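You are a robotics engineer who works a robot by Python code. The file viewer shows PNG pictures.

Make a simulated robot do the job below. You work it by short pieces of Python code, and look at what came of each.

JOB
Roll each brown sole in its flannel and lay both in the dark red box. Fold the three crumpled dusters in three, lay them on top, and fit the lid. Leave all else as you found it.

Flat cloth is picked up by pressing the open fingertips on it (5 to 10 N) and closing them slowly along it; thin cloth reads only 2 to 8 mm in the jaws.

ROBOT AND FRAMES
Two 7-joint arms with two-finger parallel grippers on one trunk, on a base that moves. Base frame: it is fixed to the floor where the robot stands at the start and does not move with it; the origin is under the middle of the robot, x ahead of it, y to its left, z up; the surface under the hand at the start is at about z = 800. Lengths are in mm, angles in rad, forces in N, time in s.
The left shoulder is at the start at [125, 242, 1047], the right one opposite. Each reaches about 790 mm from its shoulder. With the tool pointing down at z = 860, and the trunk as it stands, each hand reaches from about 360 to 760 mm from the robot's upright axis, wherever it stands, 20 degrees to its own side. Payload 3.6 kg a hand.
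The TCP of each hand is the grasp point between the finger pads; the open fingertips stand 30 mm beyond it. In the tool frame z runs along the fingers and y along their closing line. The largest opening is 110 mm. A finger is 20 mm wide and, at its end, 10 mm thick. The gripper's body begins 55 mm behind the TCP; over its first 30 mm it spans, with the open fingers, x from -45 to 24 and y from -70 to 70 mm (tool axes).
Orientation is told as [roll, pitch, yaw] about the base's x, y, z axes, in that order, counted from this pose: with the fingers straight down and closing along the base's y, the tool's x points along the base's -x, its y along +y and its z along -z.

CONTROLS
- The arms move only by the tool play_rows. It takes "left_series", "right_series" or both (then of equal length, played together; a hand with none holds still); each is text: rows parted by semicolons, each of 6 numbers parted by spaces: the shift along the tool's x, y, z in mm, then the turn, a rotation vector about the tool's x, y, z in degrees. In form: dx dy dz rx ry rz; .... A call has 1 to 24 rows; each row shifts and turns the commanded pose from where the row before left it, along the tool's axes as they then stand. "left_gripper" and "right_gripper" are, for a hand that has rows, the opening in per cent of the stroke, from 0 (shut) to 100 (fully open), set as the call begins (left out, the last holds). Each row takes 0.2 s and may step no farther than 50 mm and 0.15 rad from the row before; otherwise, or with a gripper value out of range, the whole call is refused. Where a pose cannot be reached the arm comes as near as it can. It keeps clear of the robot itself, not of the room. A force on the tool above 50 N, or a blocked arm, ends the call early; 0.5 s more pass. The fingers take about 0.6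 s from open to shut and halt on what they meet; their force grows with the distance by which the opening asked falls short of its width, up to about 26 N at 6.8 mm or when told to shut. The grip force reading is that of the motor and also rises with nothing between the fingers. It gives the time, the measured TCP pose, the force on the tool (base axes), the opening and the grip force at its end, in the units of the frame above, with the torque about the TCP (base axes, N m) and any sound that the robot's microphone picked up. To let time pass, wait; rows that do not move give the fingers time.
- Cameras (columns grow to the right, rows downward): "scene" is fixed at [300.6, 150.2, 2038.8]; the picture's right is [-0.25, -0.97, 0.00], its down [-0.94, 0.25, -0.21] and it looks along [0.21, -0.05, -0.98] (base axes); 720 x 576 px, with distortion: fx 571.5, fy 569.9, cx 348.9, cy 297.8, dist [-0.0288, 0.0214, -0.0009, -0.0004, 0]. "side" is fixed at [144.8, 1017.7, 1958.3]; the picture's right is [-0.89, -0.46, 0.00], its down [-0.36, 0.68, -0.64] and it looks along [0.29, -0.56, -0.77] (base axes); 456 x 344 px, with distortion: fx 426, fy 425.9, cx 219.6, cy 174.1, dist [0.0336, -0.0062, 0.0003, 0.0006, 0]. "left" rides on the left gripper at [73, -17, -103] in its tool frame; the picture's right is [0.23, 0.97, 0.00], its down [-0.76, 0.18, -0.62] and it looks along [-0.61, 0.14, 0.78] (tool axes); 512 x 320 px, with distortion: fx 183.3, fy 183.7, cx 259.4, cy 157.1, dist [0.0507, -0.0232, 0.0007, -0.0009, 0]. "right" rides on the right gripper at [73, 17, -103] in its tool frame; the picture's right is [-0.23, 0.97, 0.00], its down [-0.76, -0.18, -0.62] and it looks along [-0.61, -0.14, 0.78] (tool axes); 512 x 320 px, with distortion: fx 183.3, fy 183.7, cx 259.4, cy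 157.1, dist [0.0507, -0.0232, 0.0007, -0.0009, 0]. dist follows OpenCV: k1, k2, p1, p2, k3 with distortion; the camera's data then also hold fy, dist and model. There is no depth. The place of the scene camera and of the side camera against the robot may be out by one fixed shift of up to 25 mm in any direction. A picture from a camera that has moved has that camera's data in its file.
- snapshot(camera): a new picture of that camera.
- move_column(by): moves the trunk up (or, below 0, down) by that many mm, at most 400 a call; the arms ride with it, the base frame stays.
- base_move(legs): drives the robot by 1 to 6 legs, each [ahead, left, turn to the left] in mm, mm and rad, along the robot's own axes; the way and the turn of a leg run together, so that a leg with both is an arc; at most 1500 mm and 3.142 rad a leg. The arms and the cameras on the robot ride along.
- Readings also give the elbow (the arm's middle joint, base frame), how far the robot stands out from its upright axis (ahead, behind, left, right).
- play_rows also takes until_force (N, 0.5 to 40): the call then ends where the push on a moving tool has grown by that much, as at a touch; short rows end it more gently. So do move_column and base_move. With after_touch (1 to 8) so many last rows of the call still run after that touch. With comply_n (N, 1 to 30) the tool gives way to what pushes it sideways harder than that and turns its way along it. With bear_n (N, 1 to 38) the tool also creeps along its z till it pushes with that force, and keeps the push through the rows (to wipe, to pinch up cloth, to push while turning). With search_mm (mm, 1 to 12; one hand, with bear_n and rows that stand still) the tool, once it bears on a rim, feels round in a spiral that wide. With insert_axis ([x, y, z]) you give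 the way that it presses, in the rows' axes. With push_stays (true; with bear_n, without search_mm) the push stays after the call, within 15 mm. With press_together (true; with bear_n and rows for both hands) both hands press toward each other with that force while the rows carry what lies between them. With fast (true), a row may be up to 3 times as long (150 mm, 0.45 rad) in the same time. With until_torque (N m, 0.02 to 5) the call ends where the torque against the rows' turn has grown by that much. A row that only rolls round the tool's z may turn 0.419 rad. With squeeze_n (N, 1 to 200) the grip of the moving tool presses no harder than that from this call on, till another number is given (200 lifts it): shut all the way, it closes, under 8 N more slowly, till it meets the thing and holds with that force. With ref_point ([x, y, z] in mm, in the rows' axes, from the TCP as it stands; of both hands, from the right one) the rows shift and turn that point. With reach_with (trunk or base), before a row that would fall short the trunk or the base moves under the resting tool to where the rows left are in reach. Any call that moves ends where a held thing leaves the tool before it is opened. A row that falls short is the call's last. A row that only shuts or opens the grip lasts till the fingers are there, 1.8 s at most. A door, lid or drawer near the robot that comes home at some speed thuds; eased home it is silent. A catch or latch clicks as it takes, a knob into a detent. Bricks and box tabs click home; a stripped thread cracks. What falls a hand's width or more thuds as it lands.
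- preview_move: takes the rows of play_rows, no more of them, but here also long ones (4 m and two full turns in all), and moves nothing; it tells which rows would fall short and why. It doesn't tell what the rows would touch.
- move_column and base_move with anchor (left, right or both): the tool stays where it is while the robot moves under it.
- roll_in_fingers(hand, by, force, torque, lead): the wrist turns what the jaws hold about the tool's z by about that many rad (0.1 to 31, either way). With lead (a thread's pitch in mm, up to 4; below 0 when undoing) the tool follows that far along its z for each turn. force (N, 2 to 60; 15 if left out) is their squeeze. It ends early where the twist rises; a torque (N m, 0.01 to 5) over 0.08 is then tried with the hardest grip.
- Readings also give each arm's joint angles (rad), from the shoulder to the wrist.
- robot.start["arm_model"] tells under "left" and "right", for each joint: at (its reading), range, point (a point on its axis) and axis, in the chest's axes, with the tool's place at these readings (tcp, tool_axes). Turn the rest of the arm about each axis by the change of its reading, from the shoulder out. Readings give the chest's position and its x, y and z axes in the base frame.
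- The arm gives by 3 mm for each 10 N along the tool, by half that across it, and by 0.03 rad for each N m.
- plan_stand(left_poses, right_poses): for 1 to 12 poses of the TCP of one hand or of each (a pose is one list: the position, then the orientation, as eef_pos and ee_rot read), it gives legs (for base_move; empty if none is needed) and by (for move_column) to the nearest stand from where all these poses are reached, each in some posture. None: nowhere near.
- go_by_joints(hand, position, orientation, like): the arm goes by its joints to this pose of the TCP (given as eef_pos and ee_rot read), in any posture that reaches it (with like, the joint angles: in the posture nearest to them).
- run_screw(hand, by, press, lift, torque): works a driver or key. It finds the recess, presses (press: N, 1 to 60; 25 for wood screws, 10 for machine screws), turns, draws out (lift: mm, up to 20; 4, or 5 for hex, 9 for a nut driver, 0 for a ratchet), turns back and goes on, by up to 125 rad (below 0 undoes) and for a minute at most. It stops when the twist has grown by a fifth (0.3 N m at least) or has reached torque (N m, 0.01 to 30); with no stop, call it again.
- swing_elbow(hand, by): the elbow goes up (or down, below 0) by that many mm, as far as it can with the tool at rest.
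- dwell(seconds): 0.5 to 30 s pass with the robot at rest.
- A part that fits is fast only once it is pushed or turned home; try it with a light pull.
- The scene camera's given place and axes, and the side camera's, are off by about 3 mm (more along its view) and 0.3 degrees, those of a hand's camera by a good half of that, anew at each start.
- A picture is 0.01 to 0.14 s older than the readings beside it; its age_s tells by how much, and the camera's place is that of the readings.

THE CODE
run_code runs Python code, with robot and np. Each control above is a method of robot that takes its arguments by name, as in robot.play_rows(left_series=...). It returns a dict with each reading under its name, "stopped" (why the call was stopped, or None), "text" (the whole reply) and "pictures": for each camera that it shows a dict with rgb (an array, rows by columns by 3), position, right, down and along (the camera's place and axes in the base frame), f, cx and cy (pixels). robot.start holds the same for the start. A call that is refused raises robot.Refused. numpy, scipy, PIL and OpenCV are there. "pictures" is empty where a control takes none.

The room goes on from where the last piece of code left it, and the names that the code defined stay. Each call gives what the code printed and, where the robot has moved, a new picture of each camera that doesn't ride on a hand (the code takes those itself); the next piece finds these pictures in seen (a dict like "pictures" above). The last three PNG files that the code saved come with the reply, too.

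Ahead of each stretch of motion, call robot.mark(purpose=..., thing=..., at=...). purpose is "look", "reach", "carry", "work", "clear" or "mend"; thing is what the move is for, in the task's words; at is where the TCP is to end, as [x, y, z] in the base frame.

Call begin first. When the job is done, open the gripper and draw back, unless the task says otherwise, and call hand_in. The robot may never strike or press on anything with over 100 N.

Request:
begin()

```text
The code runs in /workdir/runs/start0.
time: 0.0
left_eef_pos: [458.8, 121.1, 1032.2]
left_ee_rot: [-0.003, 0.007, 0.005]
left_ft_force: [0.0, 0.0, 0.0]
left_moment: [0.0, 0.0, 0.0]
left_width: 110.0
left_grip_force: 0.1
left_joint angles: [2.435, 0.592, -1.67, 1.902, 2.747, -1.99, 1.963]
left_elbow: [358.0, 391.9, 1191.9]
right_eef_pos: [443.5, -258.0, 989.9]
right_ee_rot: [-0.001, 0.0, 0.007]
right_ft_force: [0.0, 0.0, 0.0]
right_moment: [0.0, 0.0, 0.0]
right_width: 110.0
right_grip_force: 0.0
right_joint angles: [2.7, 0.981, -2.094, 2.117, -1.686, 1.847, -2.728]
right_elbow: [265.9, -487.0, 1180.9]
trunk travel left (down, up): [-166.0, 597.0]
robot x, y, heading: [-1.8, 0.3, -0.004]
stands out: [520.0, 270.0, 450.0, 560.0]
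chest position: [106.2, -0.1, 1052.3]
chest axes: [[0.956, 0.0, -0.2935], [0.0, 1.0, 0.0001], [0.2935, -0.0001, 0.956]]
at 0 s; pictures: scene, side
```

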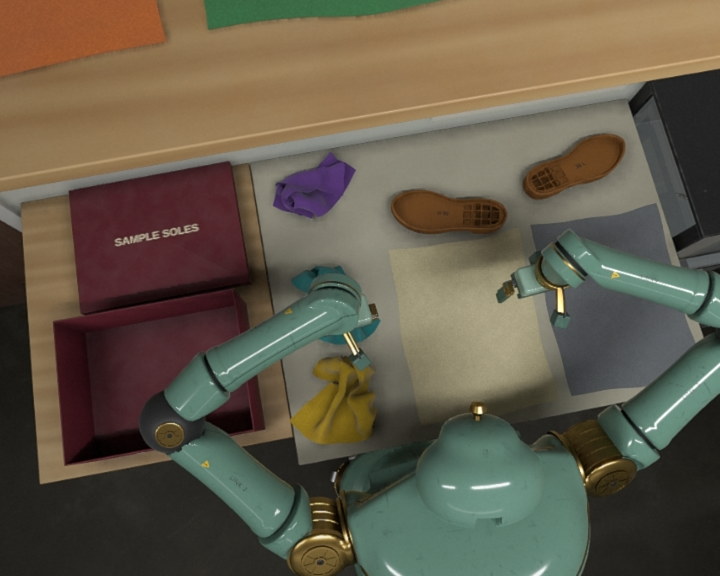

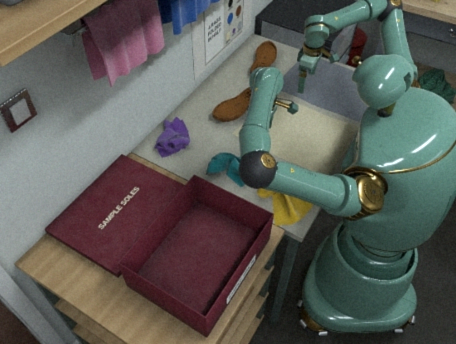

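```python
import cv2, json
from PIL import Image
print(robot.start.keys())
for k,v in robot.start.items():
    if k not in ('pictures','text'): print(k, v)
print(robot.start['pictures'].keys())
for k,p in robot.start['pictures'].items():
    print(k,{a:b for a,b in p.items() if a!='rgb'})
def save(img,name,s=1,crop=None):
    if crop is not None:
        x0,y0,x1,y1=crop; img=img[y0:y1,x0:x1]
    if s!=1: img=cv2.resize(img,None,fx=s,fy=s,interpolation=cv2.INTER_CUBIC)
    Image.fromarray(img).save(name)
L=robot.snapshot(camera='left'); R=robot.snapshot(camera='right')
print(L.keys()); print(L['text'])
save(robot.start['pictures']['scene']['rgb'],'scene.png',2)
save(L['pictures']['left']['rgb'],'l.png',2)
save(R['pictures']['right']['rgb'],'r.png',2)
```

```text
dict_keys(['stopped', 'text', 'time', 'left_eef_pos', 'left_ee_rot', 'left_ft_force', 'left_moment', 'left_width', 'left_grip_force', 'left_joint angles', 'left_elbow', 'right_eef_pos', 'right_ee_rot', 'right_ft_force', 'right_moment', 'right_width', 'right_grip_force', 'right_joint angles', 'right_elbow', 'trunk travel left (down, up)', 'robot x, y, heading', 'stands out', 'chest position', 'chest axes', 'pictures', 'arm_model'])
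stopped None
time 0.0
left_eef_pos [458.8, 121.1, 1032.2]
left_ee_rot [-0.003, 0.007, 0.005]
left_ft_force [0.0, 0.0, 0.0]
left_moment [0.0, 0.0, 0.0]
left_width 110.0
left_grip_force 0.1
left_joint angles [2.435, 0.592, -1.67, 1.902, 2.747, -1.99, 1.963]
left_elbow [358.0, 391.9, 1191.9]
right_eef_pos [443.5, -258.0, 989.9]
right_ee_rot [-0.001, 0.0, 0.007]
right_ft_force [0.0, 0.0, 0.0]
right_moment [0.0, 0.0, 0.0]
right_width 110.0
right_grip_force 0.0
right_joint angles [2.7, 0.981, -2.094, 2.117, -1.686, 1.847, -2.728]
right_elbow [265.9, -487.0, 1180.9]
trunk travel left (down, up) [-166.0, 597.0]
robot x, y, heading [-1.8, 0.3, -0.004]
stands out [520.0, 270.0, 450.0, 560.0]
chest position [106.2, -0.1, 1052.3]
chest axes [[0.956, 0.0, -0.2935], [0.0, 1.0, 0.0001], [0.2935, -0.0001, 0.956]]
arm_model {'left': {'at': [2.43473, 0.59167, -1.67098, 1.90189, 2.74732, -1.98915, 1.96367], 'range': [[-1.15192, 2.96706], [-0.40143, 2.56563], [-2.56563, 2.56563], [0.03491, 2.51327], [-2.86234, 2.86234], [-2.86234, 2.86234], [-3.00197, 3.00197]], 'point': [[19.3, 173.7, 0.1], [19.3, 241.8, 0.1], [69.7, 294.0, 59.2], [200.0, 391.7, 207.5], [240.9, 310.6, 240.6], [287.4, 122.1, 266.5], [303.2, 121.9, 213.9]], 'axis': [[0.0, -1.0, 0.0001], [-0.7608, 0.0001, 0.6489], [-0.5387, -0.5577, -0.6315], [0.7208, 0.083, -0.6881], [-0.2373, 0.9623, -0.1326], [-0.9116, 0.3289, 0.2465], [-0.2882, 0.0043, 0.9576]], 'slides': [False, False, False, False, False, False, False], 'tcp': [342.1, 121.3, 84.6], 'tool_axes': [[-0.9576, -0.006, -0.2881], [-0.0045, 1.0, -0.0058], [0.2882, -0.0043, -0.9576]]}, 'right': {'at': [2.70037, 0.98105, -2.09474, 2.11708, -1.68634, 1.84691, -2.72812], 'range': [[-1.15192, 2.96706], [-0.40143, 2.56563], [-2.56563, 2.56563], [0.03491, 2.51327], [-2.86234, 2.86234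], [-2.86234, 2.86234], [-3.00197, 3.00197]], 'point': [[19.3, -173.6, 0.1], [19.3, -241.6, 0.1], [41.4, -319.4, 47.2], [115.4, -486.9, 169.8], [181.2, -422.6, 199.4], [284.2, -257.5, 221.4], [300.4, -257.6, 168.9]], 'axis': [[0.0, -1.0, 0.0001], [0.9045, 0.0, -0.4264], [0.2371, -0.8311, 0.5031], [-0.6058, 0.2783, 0.7453], [0.5257, 0.8432, 0.1125], [-0.1902, 0.7896, -0.5833], [0.2943, -0.0017, -0.9557]], 'slides': [False, False, False, False, False, False, False], 'tcp': [340.1, -257.8, 39.8], 'tool_axes': [[-0.9557, -0.007, -0.2942], [-0.0061, 1.0, -0.0037], [0.2943, -0.0017, -0.9557]]}}
dict_keys(['scene', 'right', 'left', 'side'])
scene {'position': array([ 300.6,  150.2, 2038.8]), 'right': array([-0.2546, -0.967 ,  0.    ]), 'down': array([-0.945 ,  0.2488, -0.2124]), 'along': array([ 0.2054, -0.0541, -0.9772]), 'f': 571.5, 'cx': 348.9, 'cy': 297.8, 'fy': 569.9, 'dist': array([-0.0288,  0.0214, -0.0009, -0.0004,  0.    ]), 'model': 'radial', 'age_s': 0.132}
right {'position': array([ 370.2, -240.6, 1093.7]), 'right': array([ 2.217e-01,  9.751e-01, -7.000e-04]), 'down': array([ 0.7612, -0.1726,  0.6251]), 'along': array([ 0.6094, -0.1392, -0.7805]), 'f': 183.3, 'cx': 259.4, 'cy': 157.1, 'fy': 183.7, 'dist': array([ 0.0507, -0.0232,  0.0007, -0.0009,  0.    ]), 'model': 'radial', 'age_s': 0.116}
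left {'position': array([ 386.1,  104.8, 1135.5]), 'right': array([-0.2318,  0.9728, -0.0028]), 'down': array([0.7634, 0.1837, 0.6192]), 'along': array([ 0.6029,  0.1415, -0.7852]), 'f': 183.3, 'cx': 259.4, 'cy': 157.1, 'fy': 183.7, 'dist': array([ 0.0507, -0.0232,  0.0007, -0.0009,  0.    ]), 'model': 'radial', 'age_s': 0.104}
side {'position': array([ 144.8, 1017.7, 1958.3]), 'right': array([-0.8863, -0.4631,  0.    ]), 'down': array([-0.3569,  0.6831, -0.6371]), 'along': array([ 0.295 , -0.5647, -0.7708]), 'f': 426.0, 'cx': 219.6, 'cy': 174.1, 'fy': 425.9, 'dist': array([ 0.0336, -0.0062,  0.0003,  0.0006,  0.    ]), 'model': 'radial', 'age_s': 0.126}
dict_keys(['stopped', 'text', 'taken', 'pictures'])
taken
at 0 s; pictures: scene.png, l.png, r.png
```

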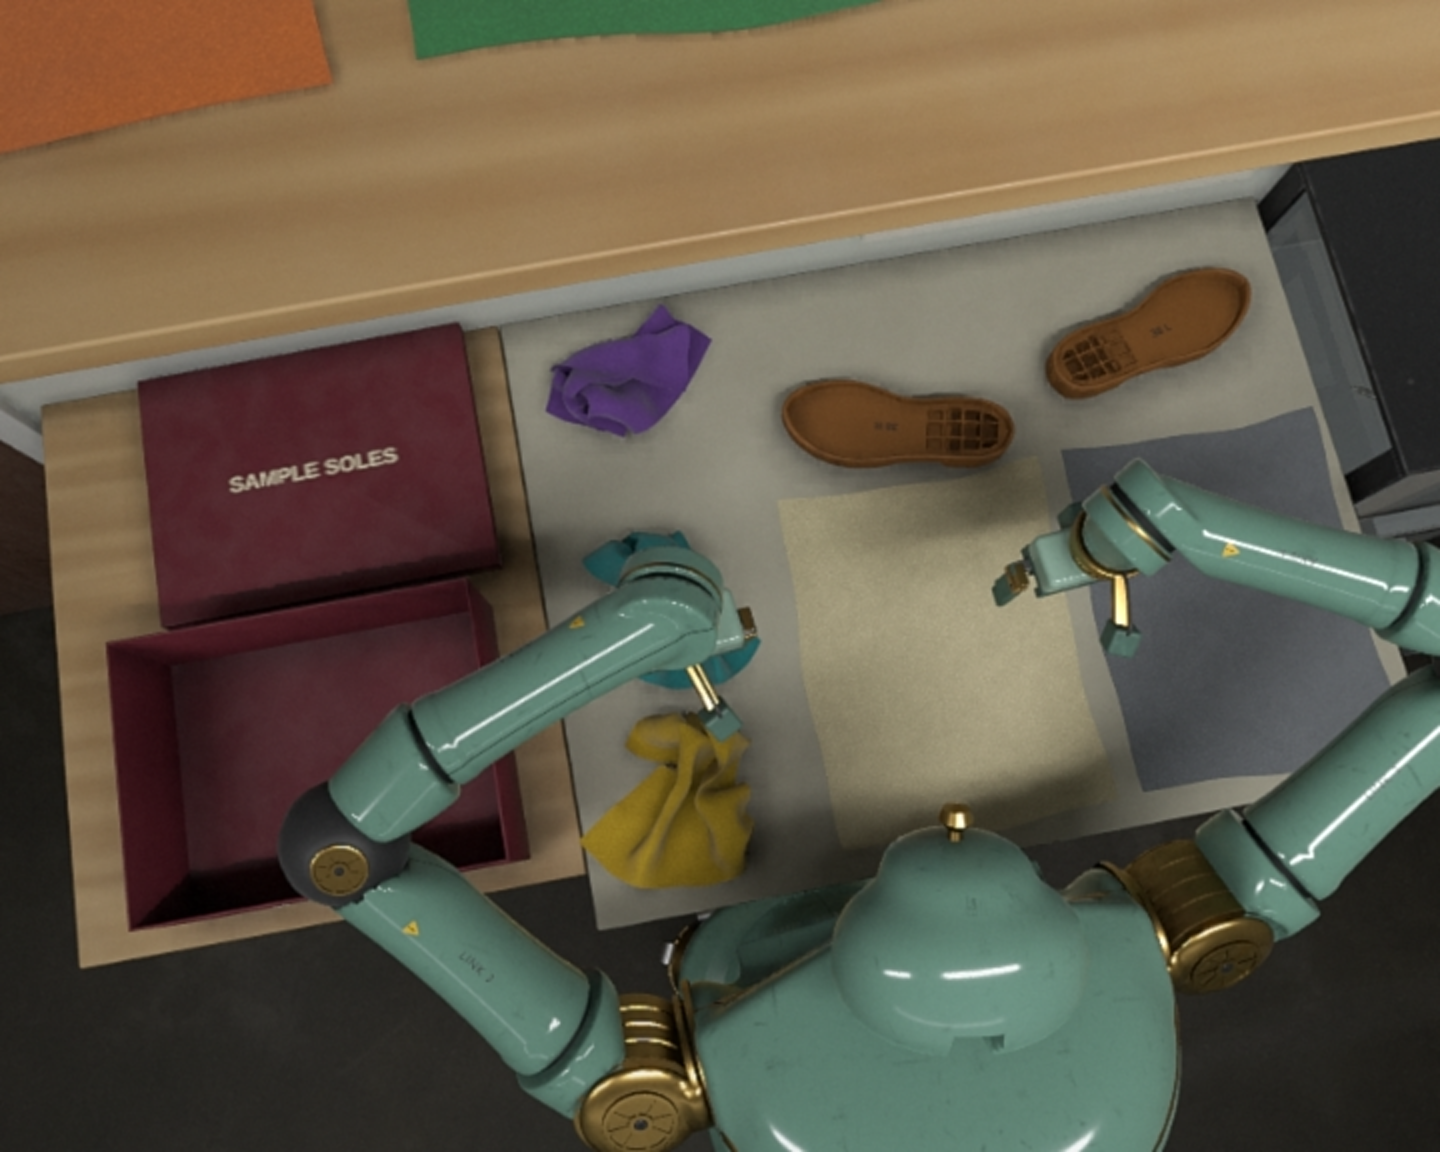

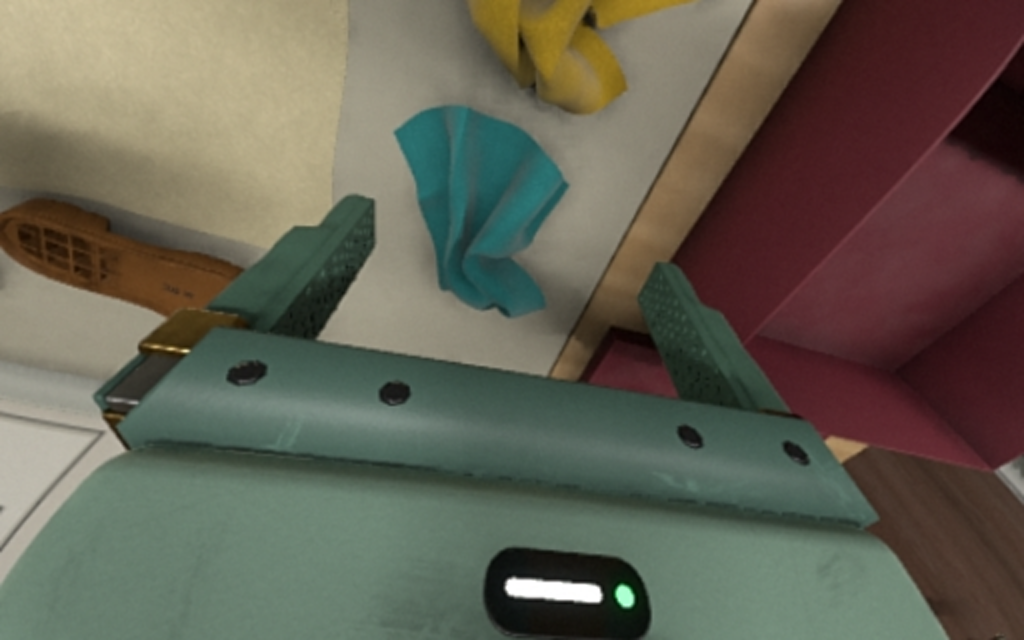

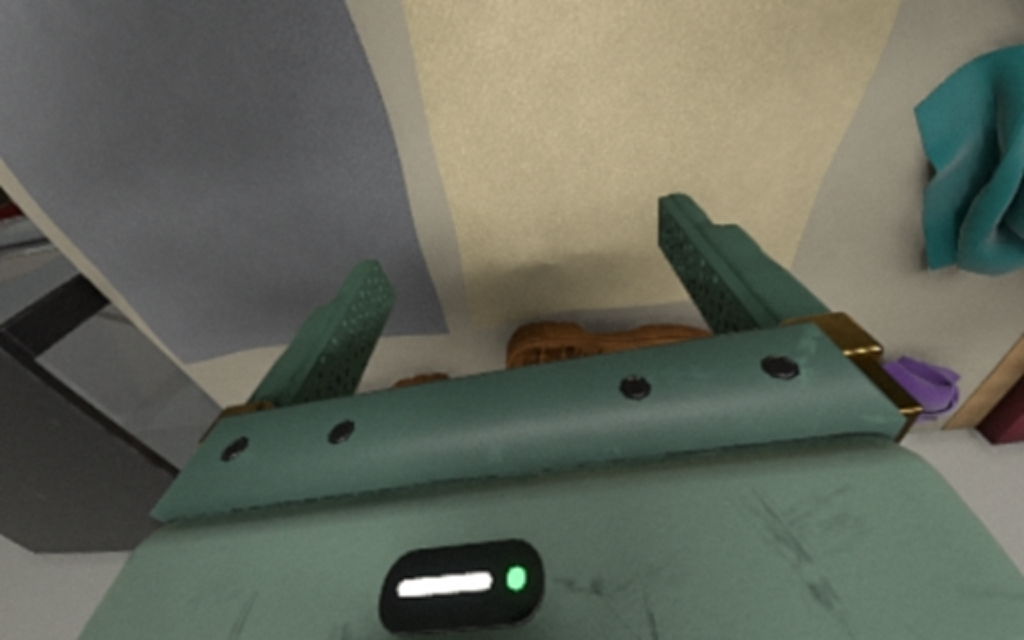

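```python
from scipy.spatial.transform import Rotation as Rot
def camK(p): return np.array([[p['f'],0,p['cx']],[0,p.get('fy',p['f']),p['cy']],[0,0,1.]])
def camR(p): return np.array([p['right'],p['down'],p['along']],float)
def proj(p,P):
    P=np.asarray(P,float); sh=P.shape[:-1]; P=P.reshape(-1,3)
    c=(P-p['position'])@camR(p).T
    z=np.where(c[:,2]>1,c[:,2],np.nan)
    x=c[:,0]/z; y=c[:,1]/z
    k1,k2,p1,p2,k3=p['dist']; r2=x*x+y*y
    bad=r2>3.6
    d=1+k1*r2+k2*r2*r2+k3*r2**3
    xd=x*d+2*p1*x*y+p2*(r2+2*x*x); yd=y*d+p1*(r2+2*y*y)+2*p2*x*y
    uv=np.stack([p['f']*xd+p['cx'],p.get('fy',p['f'])*yd+p['cy']],-1)
    uv[bad]=np.nan
    return uv.reshape(sh+(2,))
def ray(p,uv):
    uv=np.asarray(uv,float).reshape(-1,1,2)
    n=cv2.undistortPointsIter(uv,camK(p),np.asarray(p['dist'],float),None,None,(3,100,1e-9)).reshape(-1,2)
    d=np.c_[n,np.ones(len(n))]@camR(p)
    return d/np.linalg.norm(d,axis=1)[:,None]
def bp(p,uv,z=800):
    d=ray(p,uv); t=(z-p['position'][2])/d[:,2]
    return np.squeeze(p['position']+d*t[:,None])
def tri(*obs):
    A=np.zeros((3,3));b=np.zeros(3);ls=[]
    for p,uv in obs:
        d=ray(p,uv)[0];M=np.eye(3)-np.outer(d,d);A+=M;b+=M@p['position'];ls.append((M,p['position']))
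    X=np.linalg.solve(A,b)
    return X.round(1),[round(float(np.linalg.norm(M@(X-o))),1) for M,o in ls]
def ortho(p,xr=(200,900),yr=(-650,850),z=800,s=1.0,grid=50,name=None,marks=()):
    # up = +x, left = +y
    xs=xr[1]-np.arange(int((xr[1]-xr[0])*s))/s; ys=yr[1]-np.arange(int((yr[1]-yr[0])*s))/s
    X,Y=np.meshgrid(xs,ys,indexing='ij')
    uv=proj(p,np.stack([X,Y,np.full_like(X,z)],-1)); uv=np.nan_to_num(uv,nan=-100).astype(np.float32)
    im=cv2.remap(p['rgb'],uv[...,0],uv[...,1],cv2.INTER_CUBIC)
    if grid:
        ov=im.copy()
        for x in range(int(np.ceil(xr[0]/grid))*grid,xr[1]+1,grid):
            r=int(round((xr[1]-x)*s)); cv2.line(ov,(0,r),(im.shape[1],r),(255,255,255),1)
        for y in range(int(np.ceil(yr[0]/grid))*grid,yr[1]+1,grid):
            c=int(round((yr[1]-y)*s)); cv2.line(ov,(c,0),(c,im.shape[0]),(255,255,255),1)
        im=cv2.addWeighted(ov,0.22,im,0.78,0)
        for x in range(int(np.ceil(xr[0]/grid))*grid,xr[1]+1,grid):
            r=int(round((xr[1]-x)*s)); cv2.putText(im,str(x),(2,r-2),0,0.4,(255,255,0),1)
        for y in range(int(np.ceil(yr[0]/grid))*grid,yr[1]+1,grid):
            c=int(round((yr[1]-y)*s)); cv2.putText(im,str(y),(c+2,12),0,0.4,(255,255,0),1)
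    for m in marks:
        cv2.circle(im,(int(round((yr[1]-m[1])*s)),int(round((xr[1]-m[0])*s))),3,(255,0,0),-1)
    if name: Image.fromarray(im).save(name)
    return im
S0=robot.start['pictures']['scene']; D0=robot.start['pictures']['side']
L0=L['pictures']['left']; R0=R['pictures']['right']
ortho(S0,name='o.png')
save(D0['rgb'],'side.png',3)
ortho(L0,xr=(250,800),yr=(-300,600),s=1.4,name='ol.png');
```

```text
at 0 s; pictures: o.png, side.png, ol.png
```

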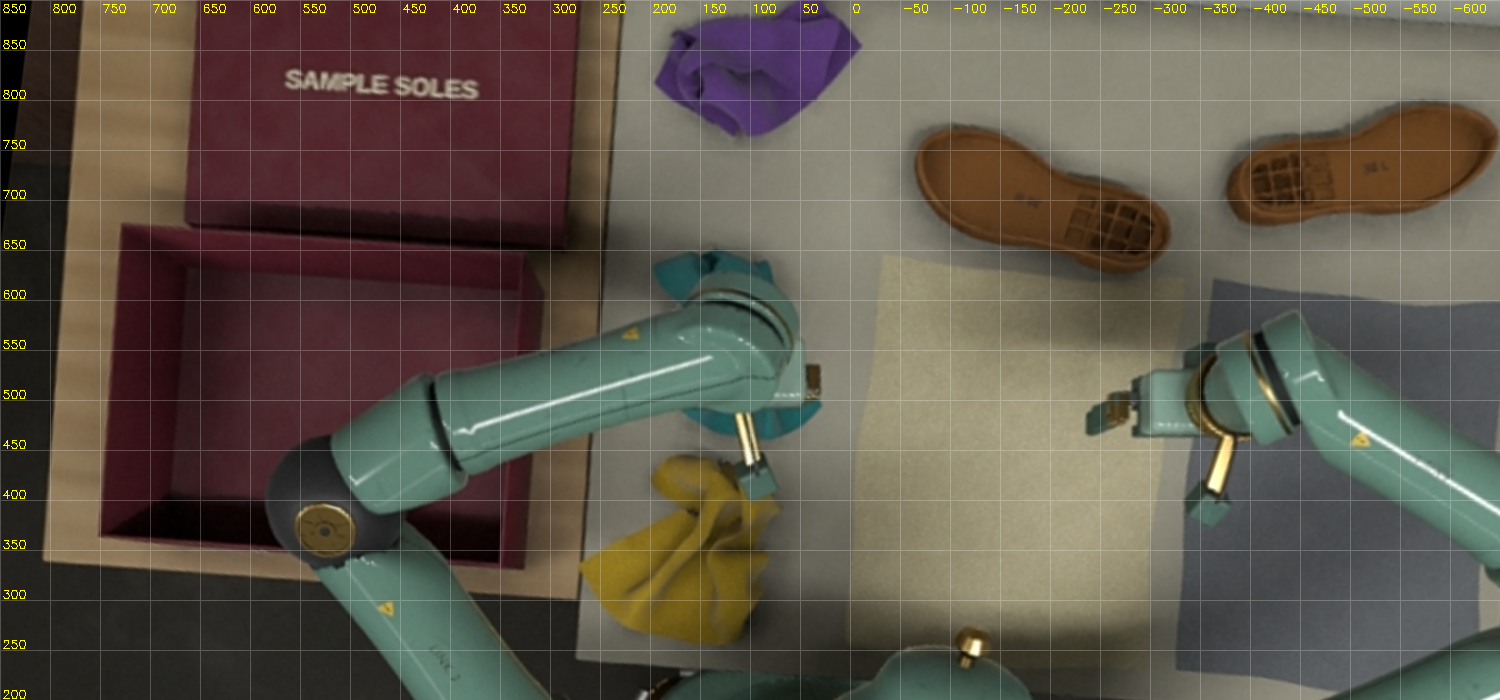

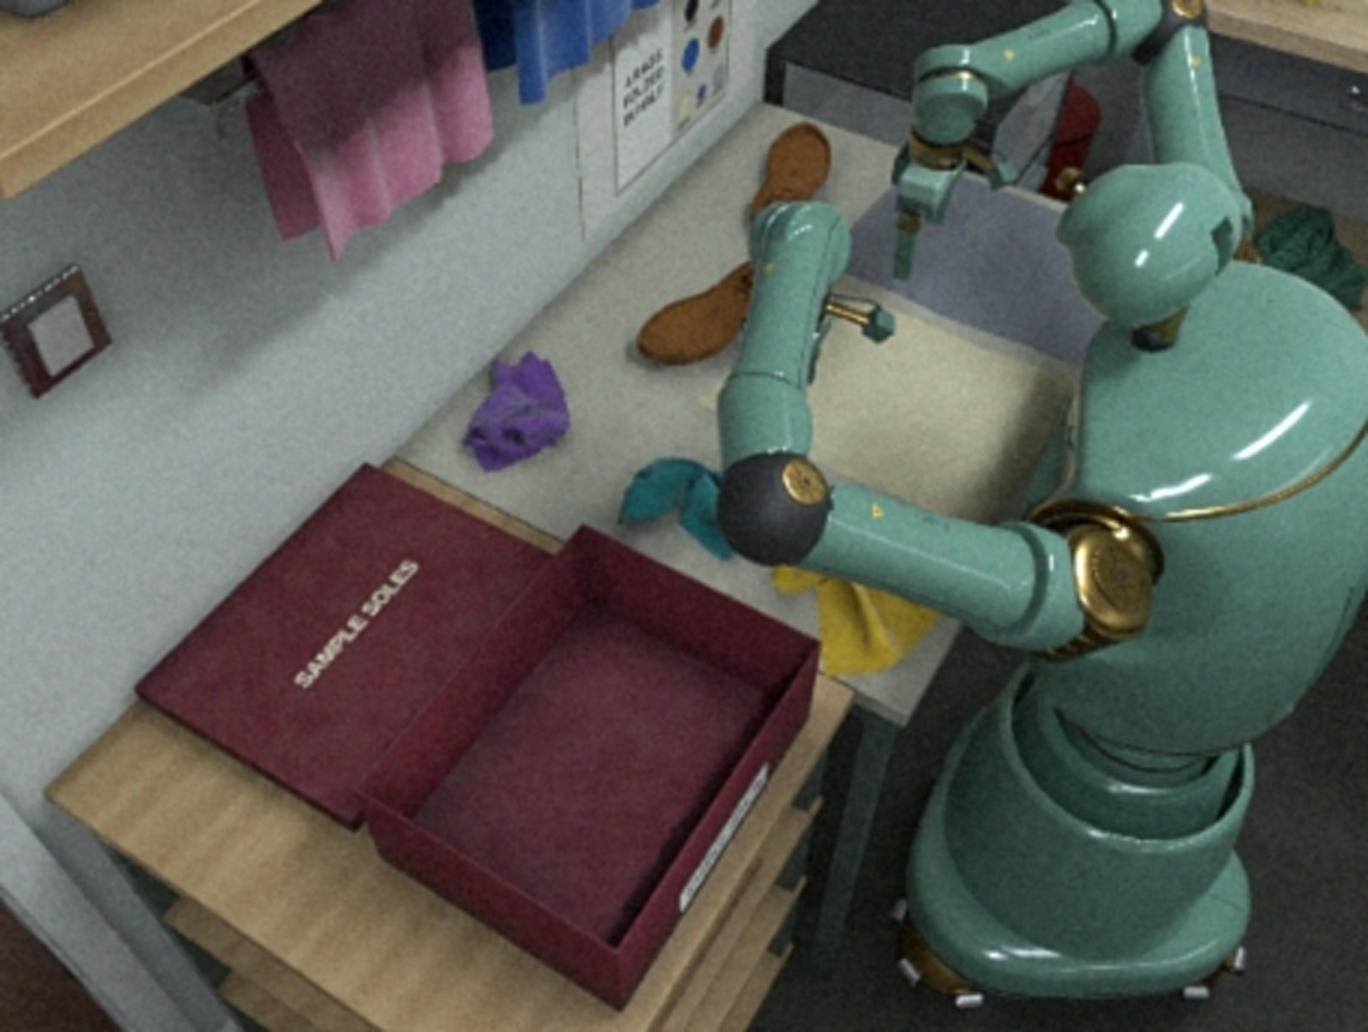

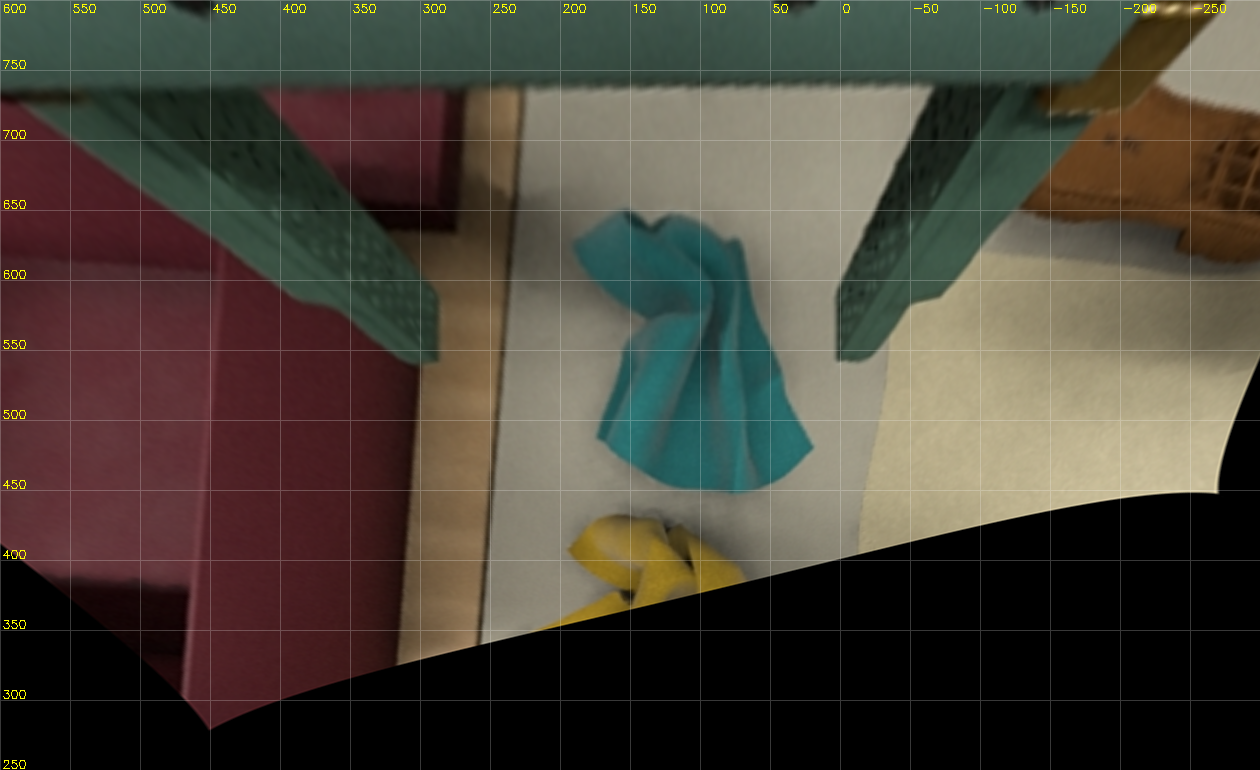

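```python
def avg(cam,n=6):
    ps=[robot.snapshot(camera=cam)['pictures'][cam] for i in range(n)]
    p=dict(ps[-1]); p['rgb']=np.mean([q['rgb'].astype(float) for q in ps],0).round().astype(np.uint8); return p
D0=avg('side',10); S0=avg('scene',6)
save(D0['rgb'],'a.png',10,(180,0,280,90))
save(S0['rgb'],'b.png',5,(380,120,660,250))
ortho(R0,xr=(250,800),yr=(-750,200),s=1.4,name='c.png');
print(robot.snapshot(camera='side')['text'])
```

```text
taken
at 0 s; pictures: a.png, b.png, c.png
```

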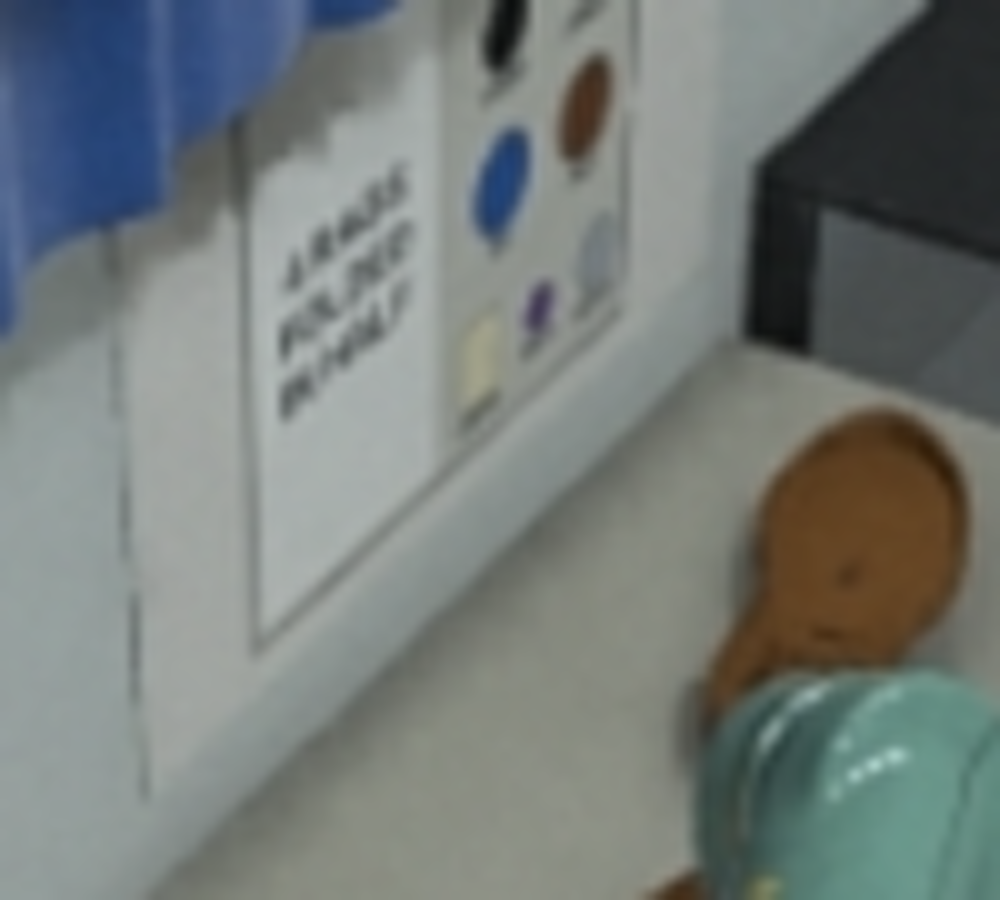

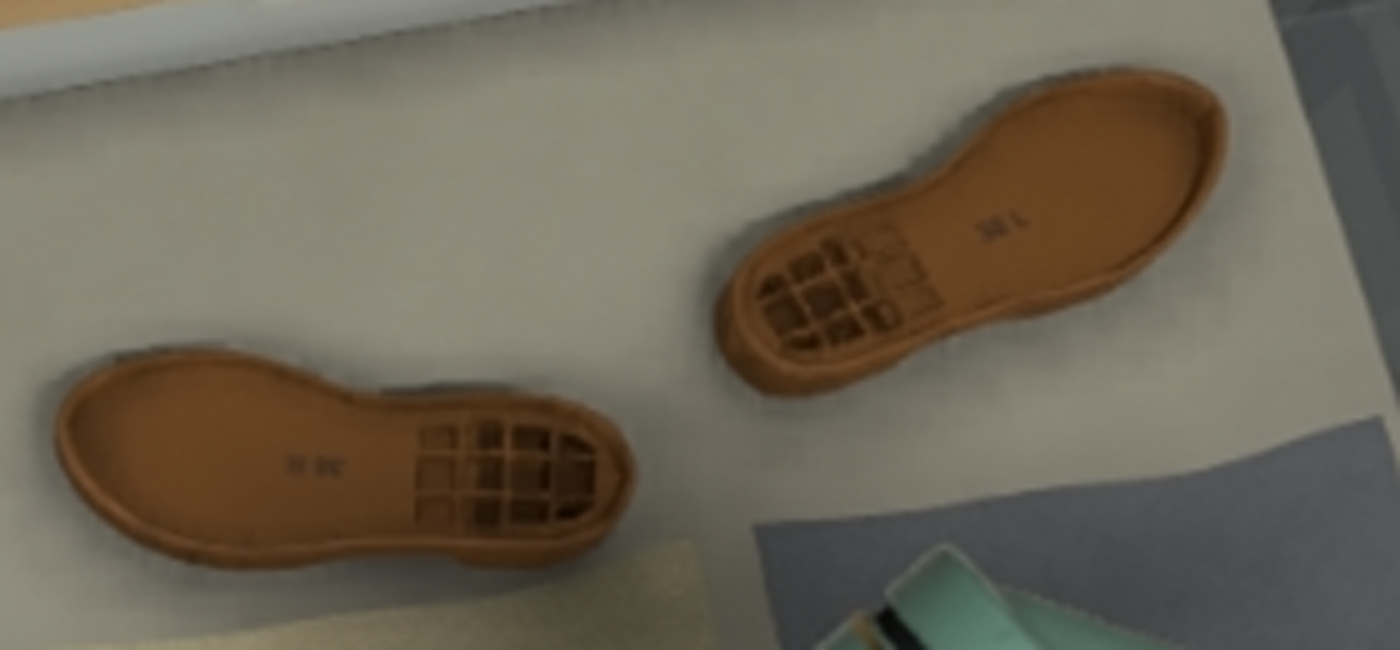

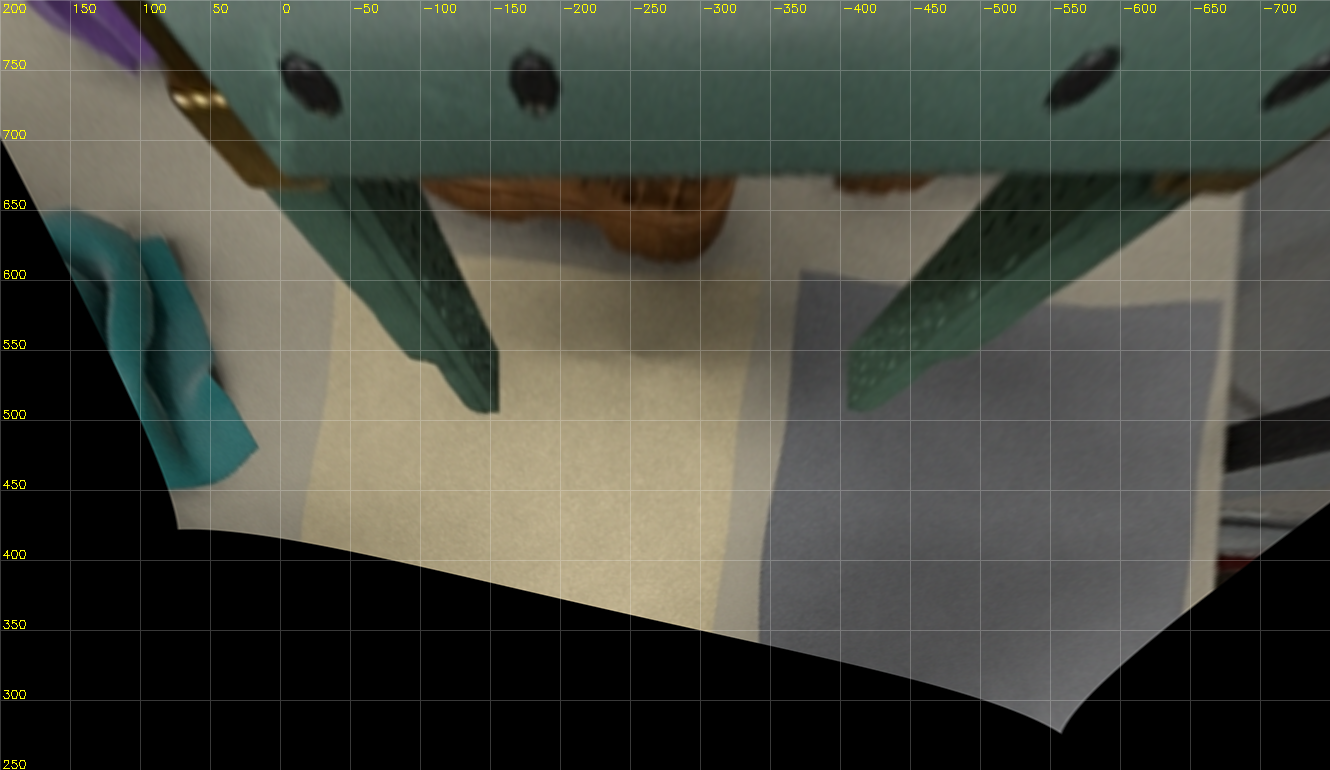

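```python
def zoom(p,crop,s,name,step=10,gain=1.0,pts=None):
    x0,y0,x1,y1=crop
    im=p['rgb'][y0:y1,x0:x1].astype(float)
    im=(255*np.clip(im/255*gain,0,1)**(0.8 if gain!=1 else 1)).astype(np.uint8)
    im=cv2.resize(im,None,fx=s,fy=s,interpolation=cv2.INTER_CUBIC)
    for u in range(int(np.ceil(x0/step))*step,x1,step):
        c=int((u-x0+0.5)*s); cv2.line(im,(c,0),(c,6),(255,255,0),1); 
        if u%(2*step)==0: cv2.putText(im,str(u),(c-10,18),0,0.4,(255,255,0),1)
    for v in range(int(np.ceil(y0/step))*step,y1,step):
        r=int((v-y0+0.5)*s); cv2.line(im,(0,r),(6,r),(255,255,0),1)
        if v%(2*step)==0: cv2.putText(im,str(v),(8,r+4),0,0.4,(255,255,0),1)
    if pts is not None:
        for q in np.asarray(pts).reshape(-1,2):
            if np.isfinite(q).all(): cv2.circle(im,(int((q[0]-x0+0.5)*s),int((q[1]-y0+0.5)*s)),3,(0,255,0),1)
    if name: Image.fromarray(im).save(name)
    return im
zoom(S0,(10,150,310,490),4,'a.png',gain=1.5)
zoom(D0,(10,140,310,344),5,'b.png',gain=1.5)
zoom(S0,(260,140,400,460),4,'c.png',gain=1.3);
```

```text
at 0 s; pictures: a.png, b.png, c.png
```

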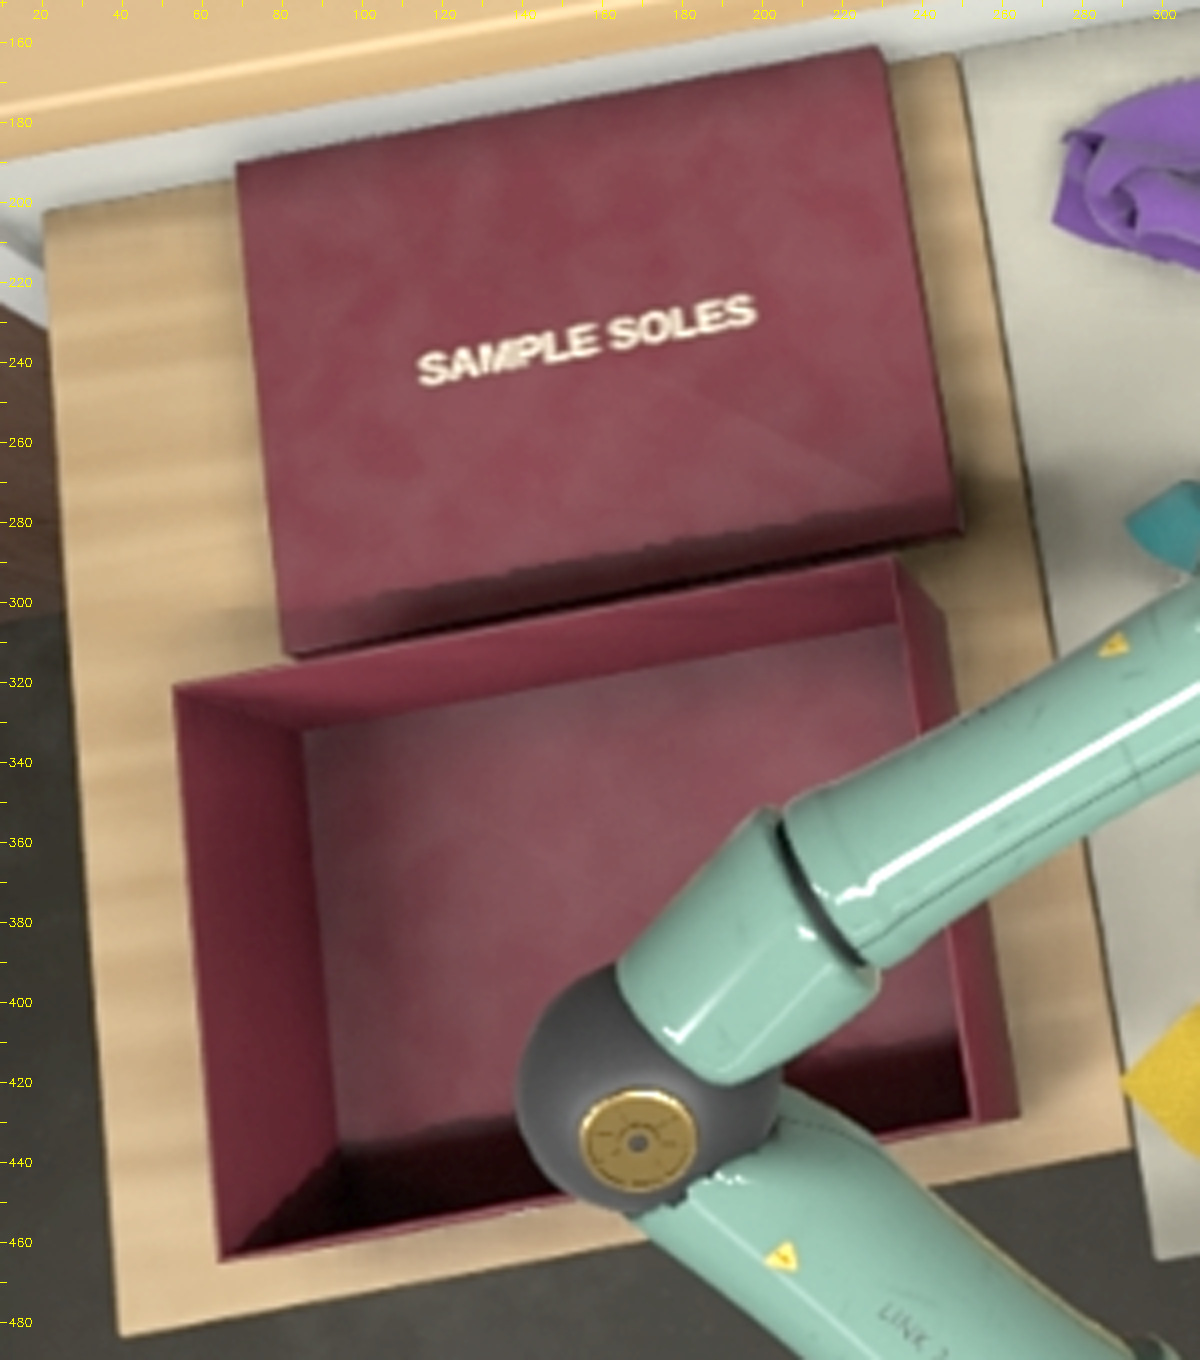

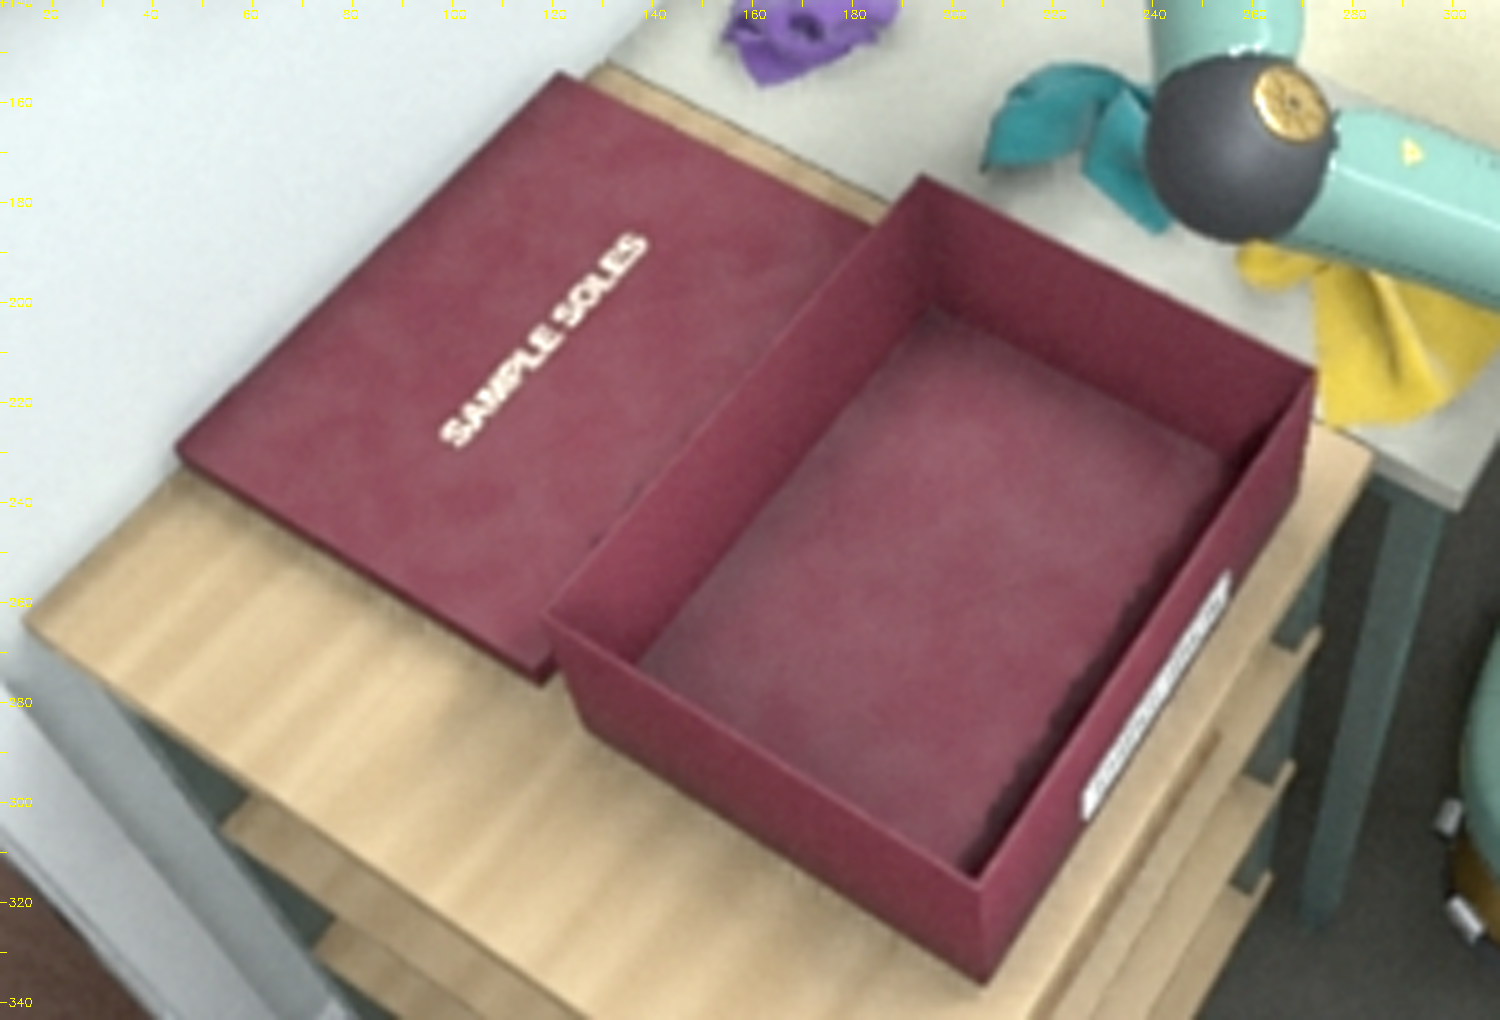

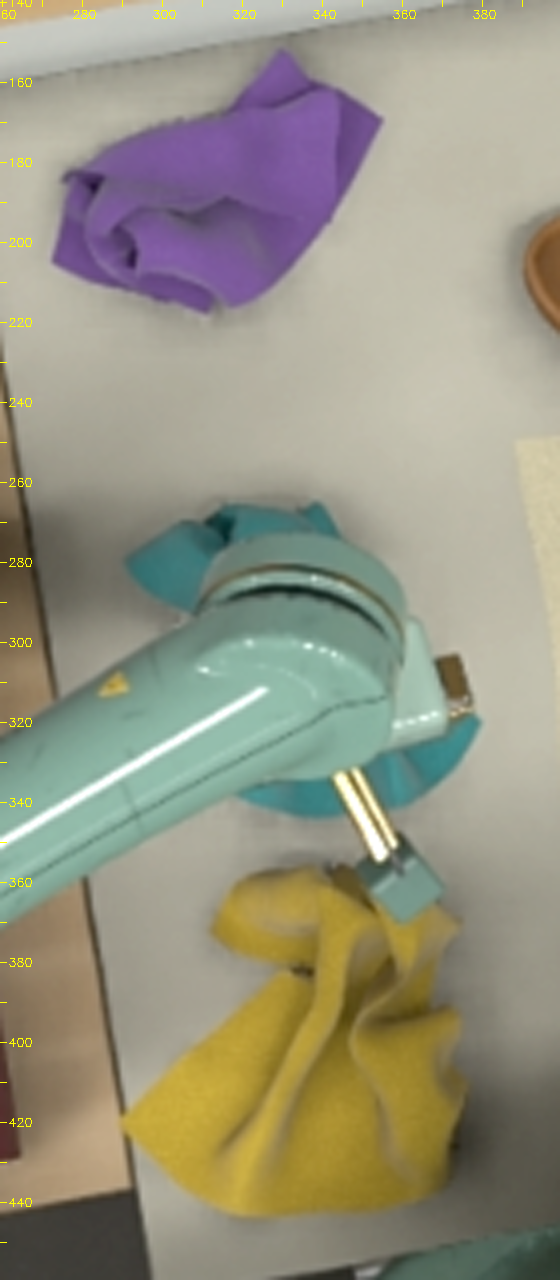

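```python
def zp(x,y,crop,s): return (crop[0]+x/s-0.5, crop[1]+y/s-0.5)
cs=(10,150); cd=(10,140)
pairs={'box_far_left':((173,686),(547,611)),'box_far_right':((893,557),(922,174)),'box_near_right':((973,1120),(1315,372)),'box_near_left':((218,1263),(982,886)),
'lid_far_left':((236,164),(176,448)),'lid_far_right':((877,45),(560,71)),'lid_near_left':((283,652),(537,673)),
'st_far_left':((44,212),(23,622)),'st_near_right':((1130,1148),(1372,456)),'st_far_right':((955,55),(605,62)),'tb_near_left':((1155,1261),(1458,496))}
for k,(a,b) in pairs.items(): print(k,tri((S0,zp(*a,cs,4)),(D0,zp(*b,cd,5))))
print('teal corner', tri((L0,(395/2-.25,133/2-.25)),(R0,(914/2-.25,110/2-.25))), bp(S0,zp(482,720,(260,140),4),802))
print('teal c2', bp(L0,(568/2,185/2),802))
print('grey far-left', bp(R0,(447/2,333/2),801), bp(S0,zp(752,524,(380,120),5),801))
print('grey far-right', bp(R0,(186/2,363/2),801), bp(S0,zp(1382,415,(380,120),5),801))
print('lid near right', bp(L0,(611/2,326/2),800), bp(S0,zp(964,535,cs,4),800))
# hanging cloths: rays
for uv in [(335/3,258/3),(283/3,238/3),(492/3,140/3),(530/3,103/3)]:
    d=ray(D0,uv)[0]
    print([ (D0['position']+d*(x-D0['position'][0])/d[0]).round() for x in (800,850,900)])
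```

```text
box_far_left (array([632.2, 661.9, 941.4]), [1.3, 1.3])
box_far_right (array([607.5, 306.9, 936.6]), [1.1, 1.1])
box_near_right (array([332. , 329.4, 934.8]), [0.1, 0.1])
box_near_left (array([356.7, 684.1, 939.5]), [0.1, 0.1])
lid_far_left (array([957.9, 635.7, 826.8]), [1.7, 1.7])
lid_far_right (array([935.6, 267.1, 826.6]), [1.9, 1.9])
lid_near_left (array([670.8, 655.6, 823.4]), [2.0, 2.0])
st_far_left (array([973.7, 760.7, 797.7]), [1.1, 1.1])
st_near_right (array([300.7, 275.2, 790.5]), [0.1, 0.1])
st_far_right (array([931. , 226.7, 800. ]), [2.5, 2.5])
tb_near_left (array([241.3, 276.4, 789. ]), [0.4, 0.4])
teal corner (array([482.8,  19.6, 796.5]), [0.6, 0.6]) [495.85187092  28.11309215 802.        ]
teal c2 [487.60174193 173.74692044 802.        ]
grey far-left [ 606.7647898  -372.96698603  801.        ] [ 622.0698763  -362.67795055  801.        ]
grey far-right [ 584.32892645 -668.4319108   801.        ] [ 598.39104623 -663.96748202  801.        ]
lid near right [635.35701051 276.21707351 800.        ] [649.09784139 285.5134912  800.        ]
[array([ 800.,  367., 1251.]), array([ 850.,  317., 1197.]), array([ 900.,  268., 1143.])]
[array([ 800.,  418., 1307.]), array([ 850.,  372., 1258.]), array([ 900.,  326., 1208.])]
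[array([ 800.,  120., 1222.]), array([ 850.,   51., 1166.]), array([ 900.,  -17., 1110.])]
[array([ 800.,   47., 1222.]), array([ 850.,  -27., 1166.]), array([ 900., -101., 1110.])]
at 0 s; pictures: none, as the robot has not moved
```

```python
OFF=np.array([-14.,-9.,3.])
def fix(p):
    q=dict(p); q['position']=np.asarray(p['position'],float)+OFF; return q
zoom(D0,(240,0,456,130),6,'a.png',gain=1.6)
zoom(S0,(600,50,720,420),3,'b.png',gain=1.8)
print('cab top far-left',tri((fix(S0),(651,81)),(fix(D0),(256,16.5))))
for uv in [(357,60),(400,55),(456,70),(430,90),(456,110),(410,15),(456,22)]:
    print(uv,[bp(fix(D0),uv,z).round() for z in (0,300,800,900)])
AM=robot.start['arm_model']
Rref=np.diag([-1.,1,-1])
def rpy2R(r): return Rot.from_euler('xyz',r).as_matrix()@Rref
def R2rpy(R): return Rot.from_matrix(R@Rref.T).as_euler('xyz')
def fk_chest(h,q):
    m=AM[h]; R=np.eye(3); t=np.zeros(3); pts=[]; axs=[]
    for i in range(7):
        a=np.array(m['axis'][i]); a=a/np.linalg.norm(a); p=np.array(m['point'][i])
        pts.append(R@p+t); axs.append(R@a)
        Ri=Rot.from_rotvec(a*(q[i]-m['at'][i])).as_matrix()
        t=t+R@(p-Ri@p); R=R@Ri
    return R@np.array(m['tcp'])+t, R@np.array(m['tool_axes']).T, np.array(pts), np.array(axs)
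st=robot.start
Cp=np.array(st['chest position']); CR=np.array(st['chest axes']).T
for h in ('left','right'):
    p,Rr,pts,ax=fk_chest(h,st[h+'_joint angles']); print(Cp+CR@p, R2rpy(CR@Rr)); print((Cp+pts@CR.T).round())
import inspect
print([a for a in dir(robot) if not a.startswith('_')])
```

```text
cab top far-left (array([ 844.8, -723.6,  876.6]), [3.1, 3.1])
(357, 60) [array([  477., -1912.,     0.]), array([  424., -1465.,   300.]), array([ 336., -721.,  800.]), array([ 318., -572.,  900.])]
(400, 55) [array([  203., -2123.,     0.]), array([  192., -1644.,   300.]), array([ 174., -846.,  800.]), array([ 170., -686.,  900.])]
(456, 70) [array([ -202., -2119.,     0.]), array([ -151., -1641.,   300.]), array([ -66., -843.,  800.]), array([ -49., -684.,  900.])]
(430, 90) [array([  -78., -1799.,     0.]), array([  -46., -1370.,   300.]), array([   7., -654.,  800.]), array([  18., -511.,  900.])]
(456, 110) [array([ -270., -1663.,     0.]), array([ -209., -1254.,   300.]), array([-107., -573.,  800.]), array([ -86., -437.,  900.])]
(410, 15) [array([  260., -2736.,     0.]), array([  240., -2163.,   300.]), array([  207., -1208.,   800.]), array([  201., -1017.,   900.])]
(456, 22) [array([ -100., -2793.,     0.]), array([  -65., -2212.,   300.]), array([   -6., -1243.,   800.]), array([    6., -1049.,   900.])]
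[ 458.1539077   121.27140975 1033.14311413] [-0.00420337  0.0041983   0.00464301]
[[ 125.  174. 1047.]
 [ 125.  242. 1047.]
 [ 190.  294. 1088.]
 [ 358.  392. 1192.]
 [ 407.  311. 1212.]
 [ 459.  122. 1223.]
 [ 459.  122. 1168.]]
[ 442.98867023 -257.76142033  990.58829096] [-0.00120864 -0.0007124   0.00703013]
[[ 125. -174. 1047.]
 [ 125. -242. 1047.]
 [ 160. -320. 1085.]
 [ 266. -487. 1181.]
 [ 338. -423. 1190.]
 [ 443. -258. 1181.]
 [ 443. -258. 1126.]]
['Refused', 'start']
at 0 s; pictures: a.png, b.png
```

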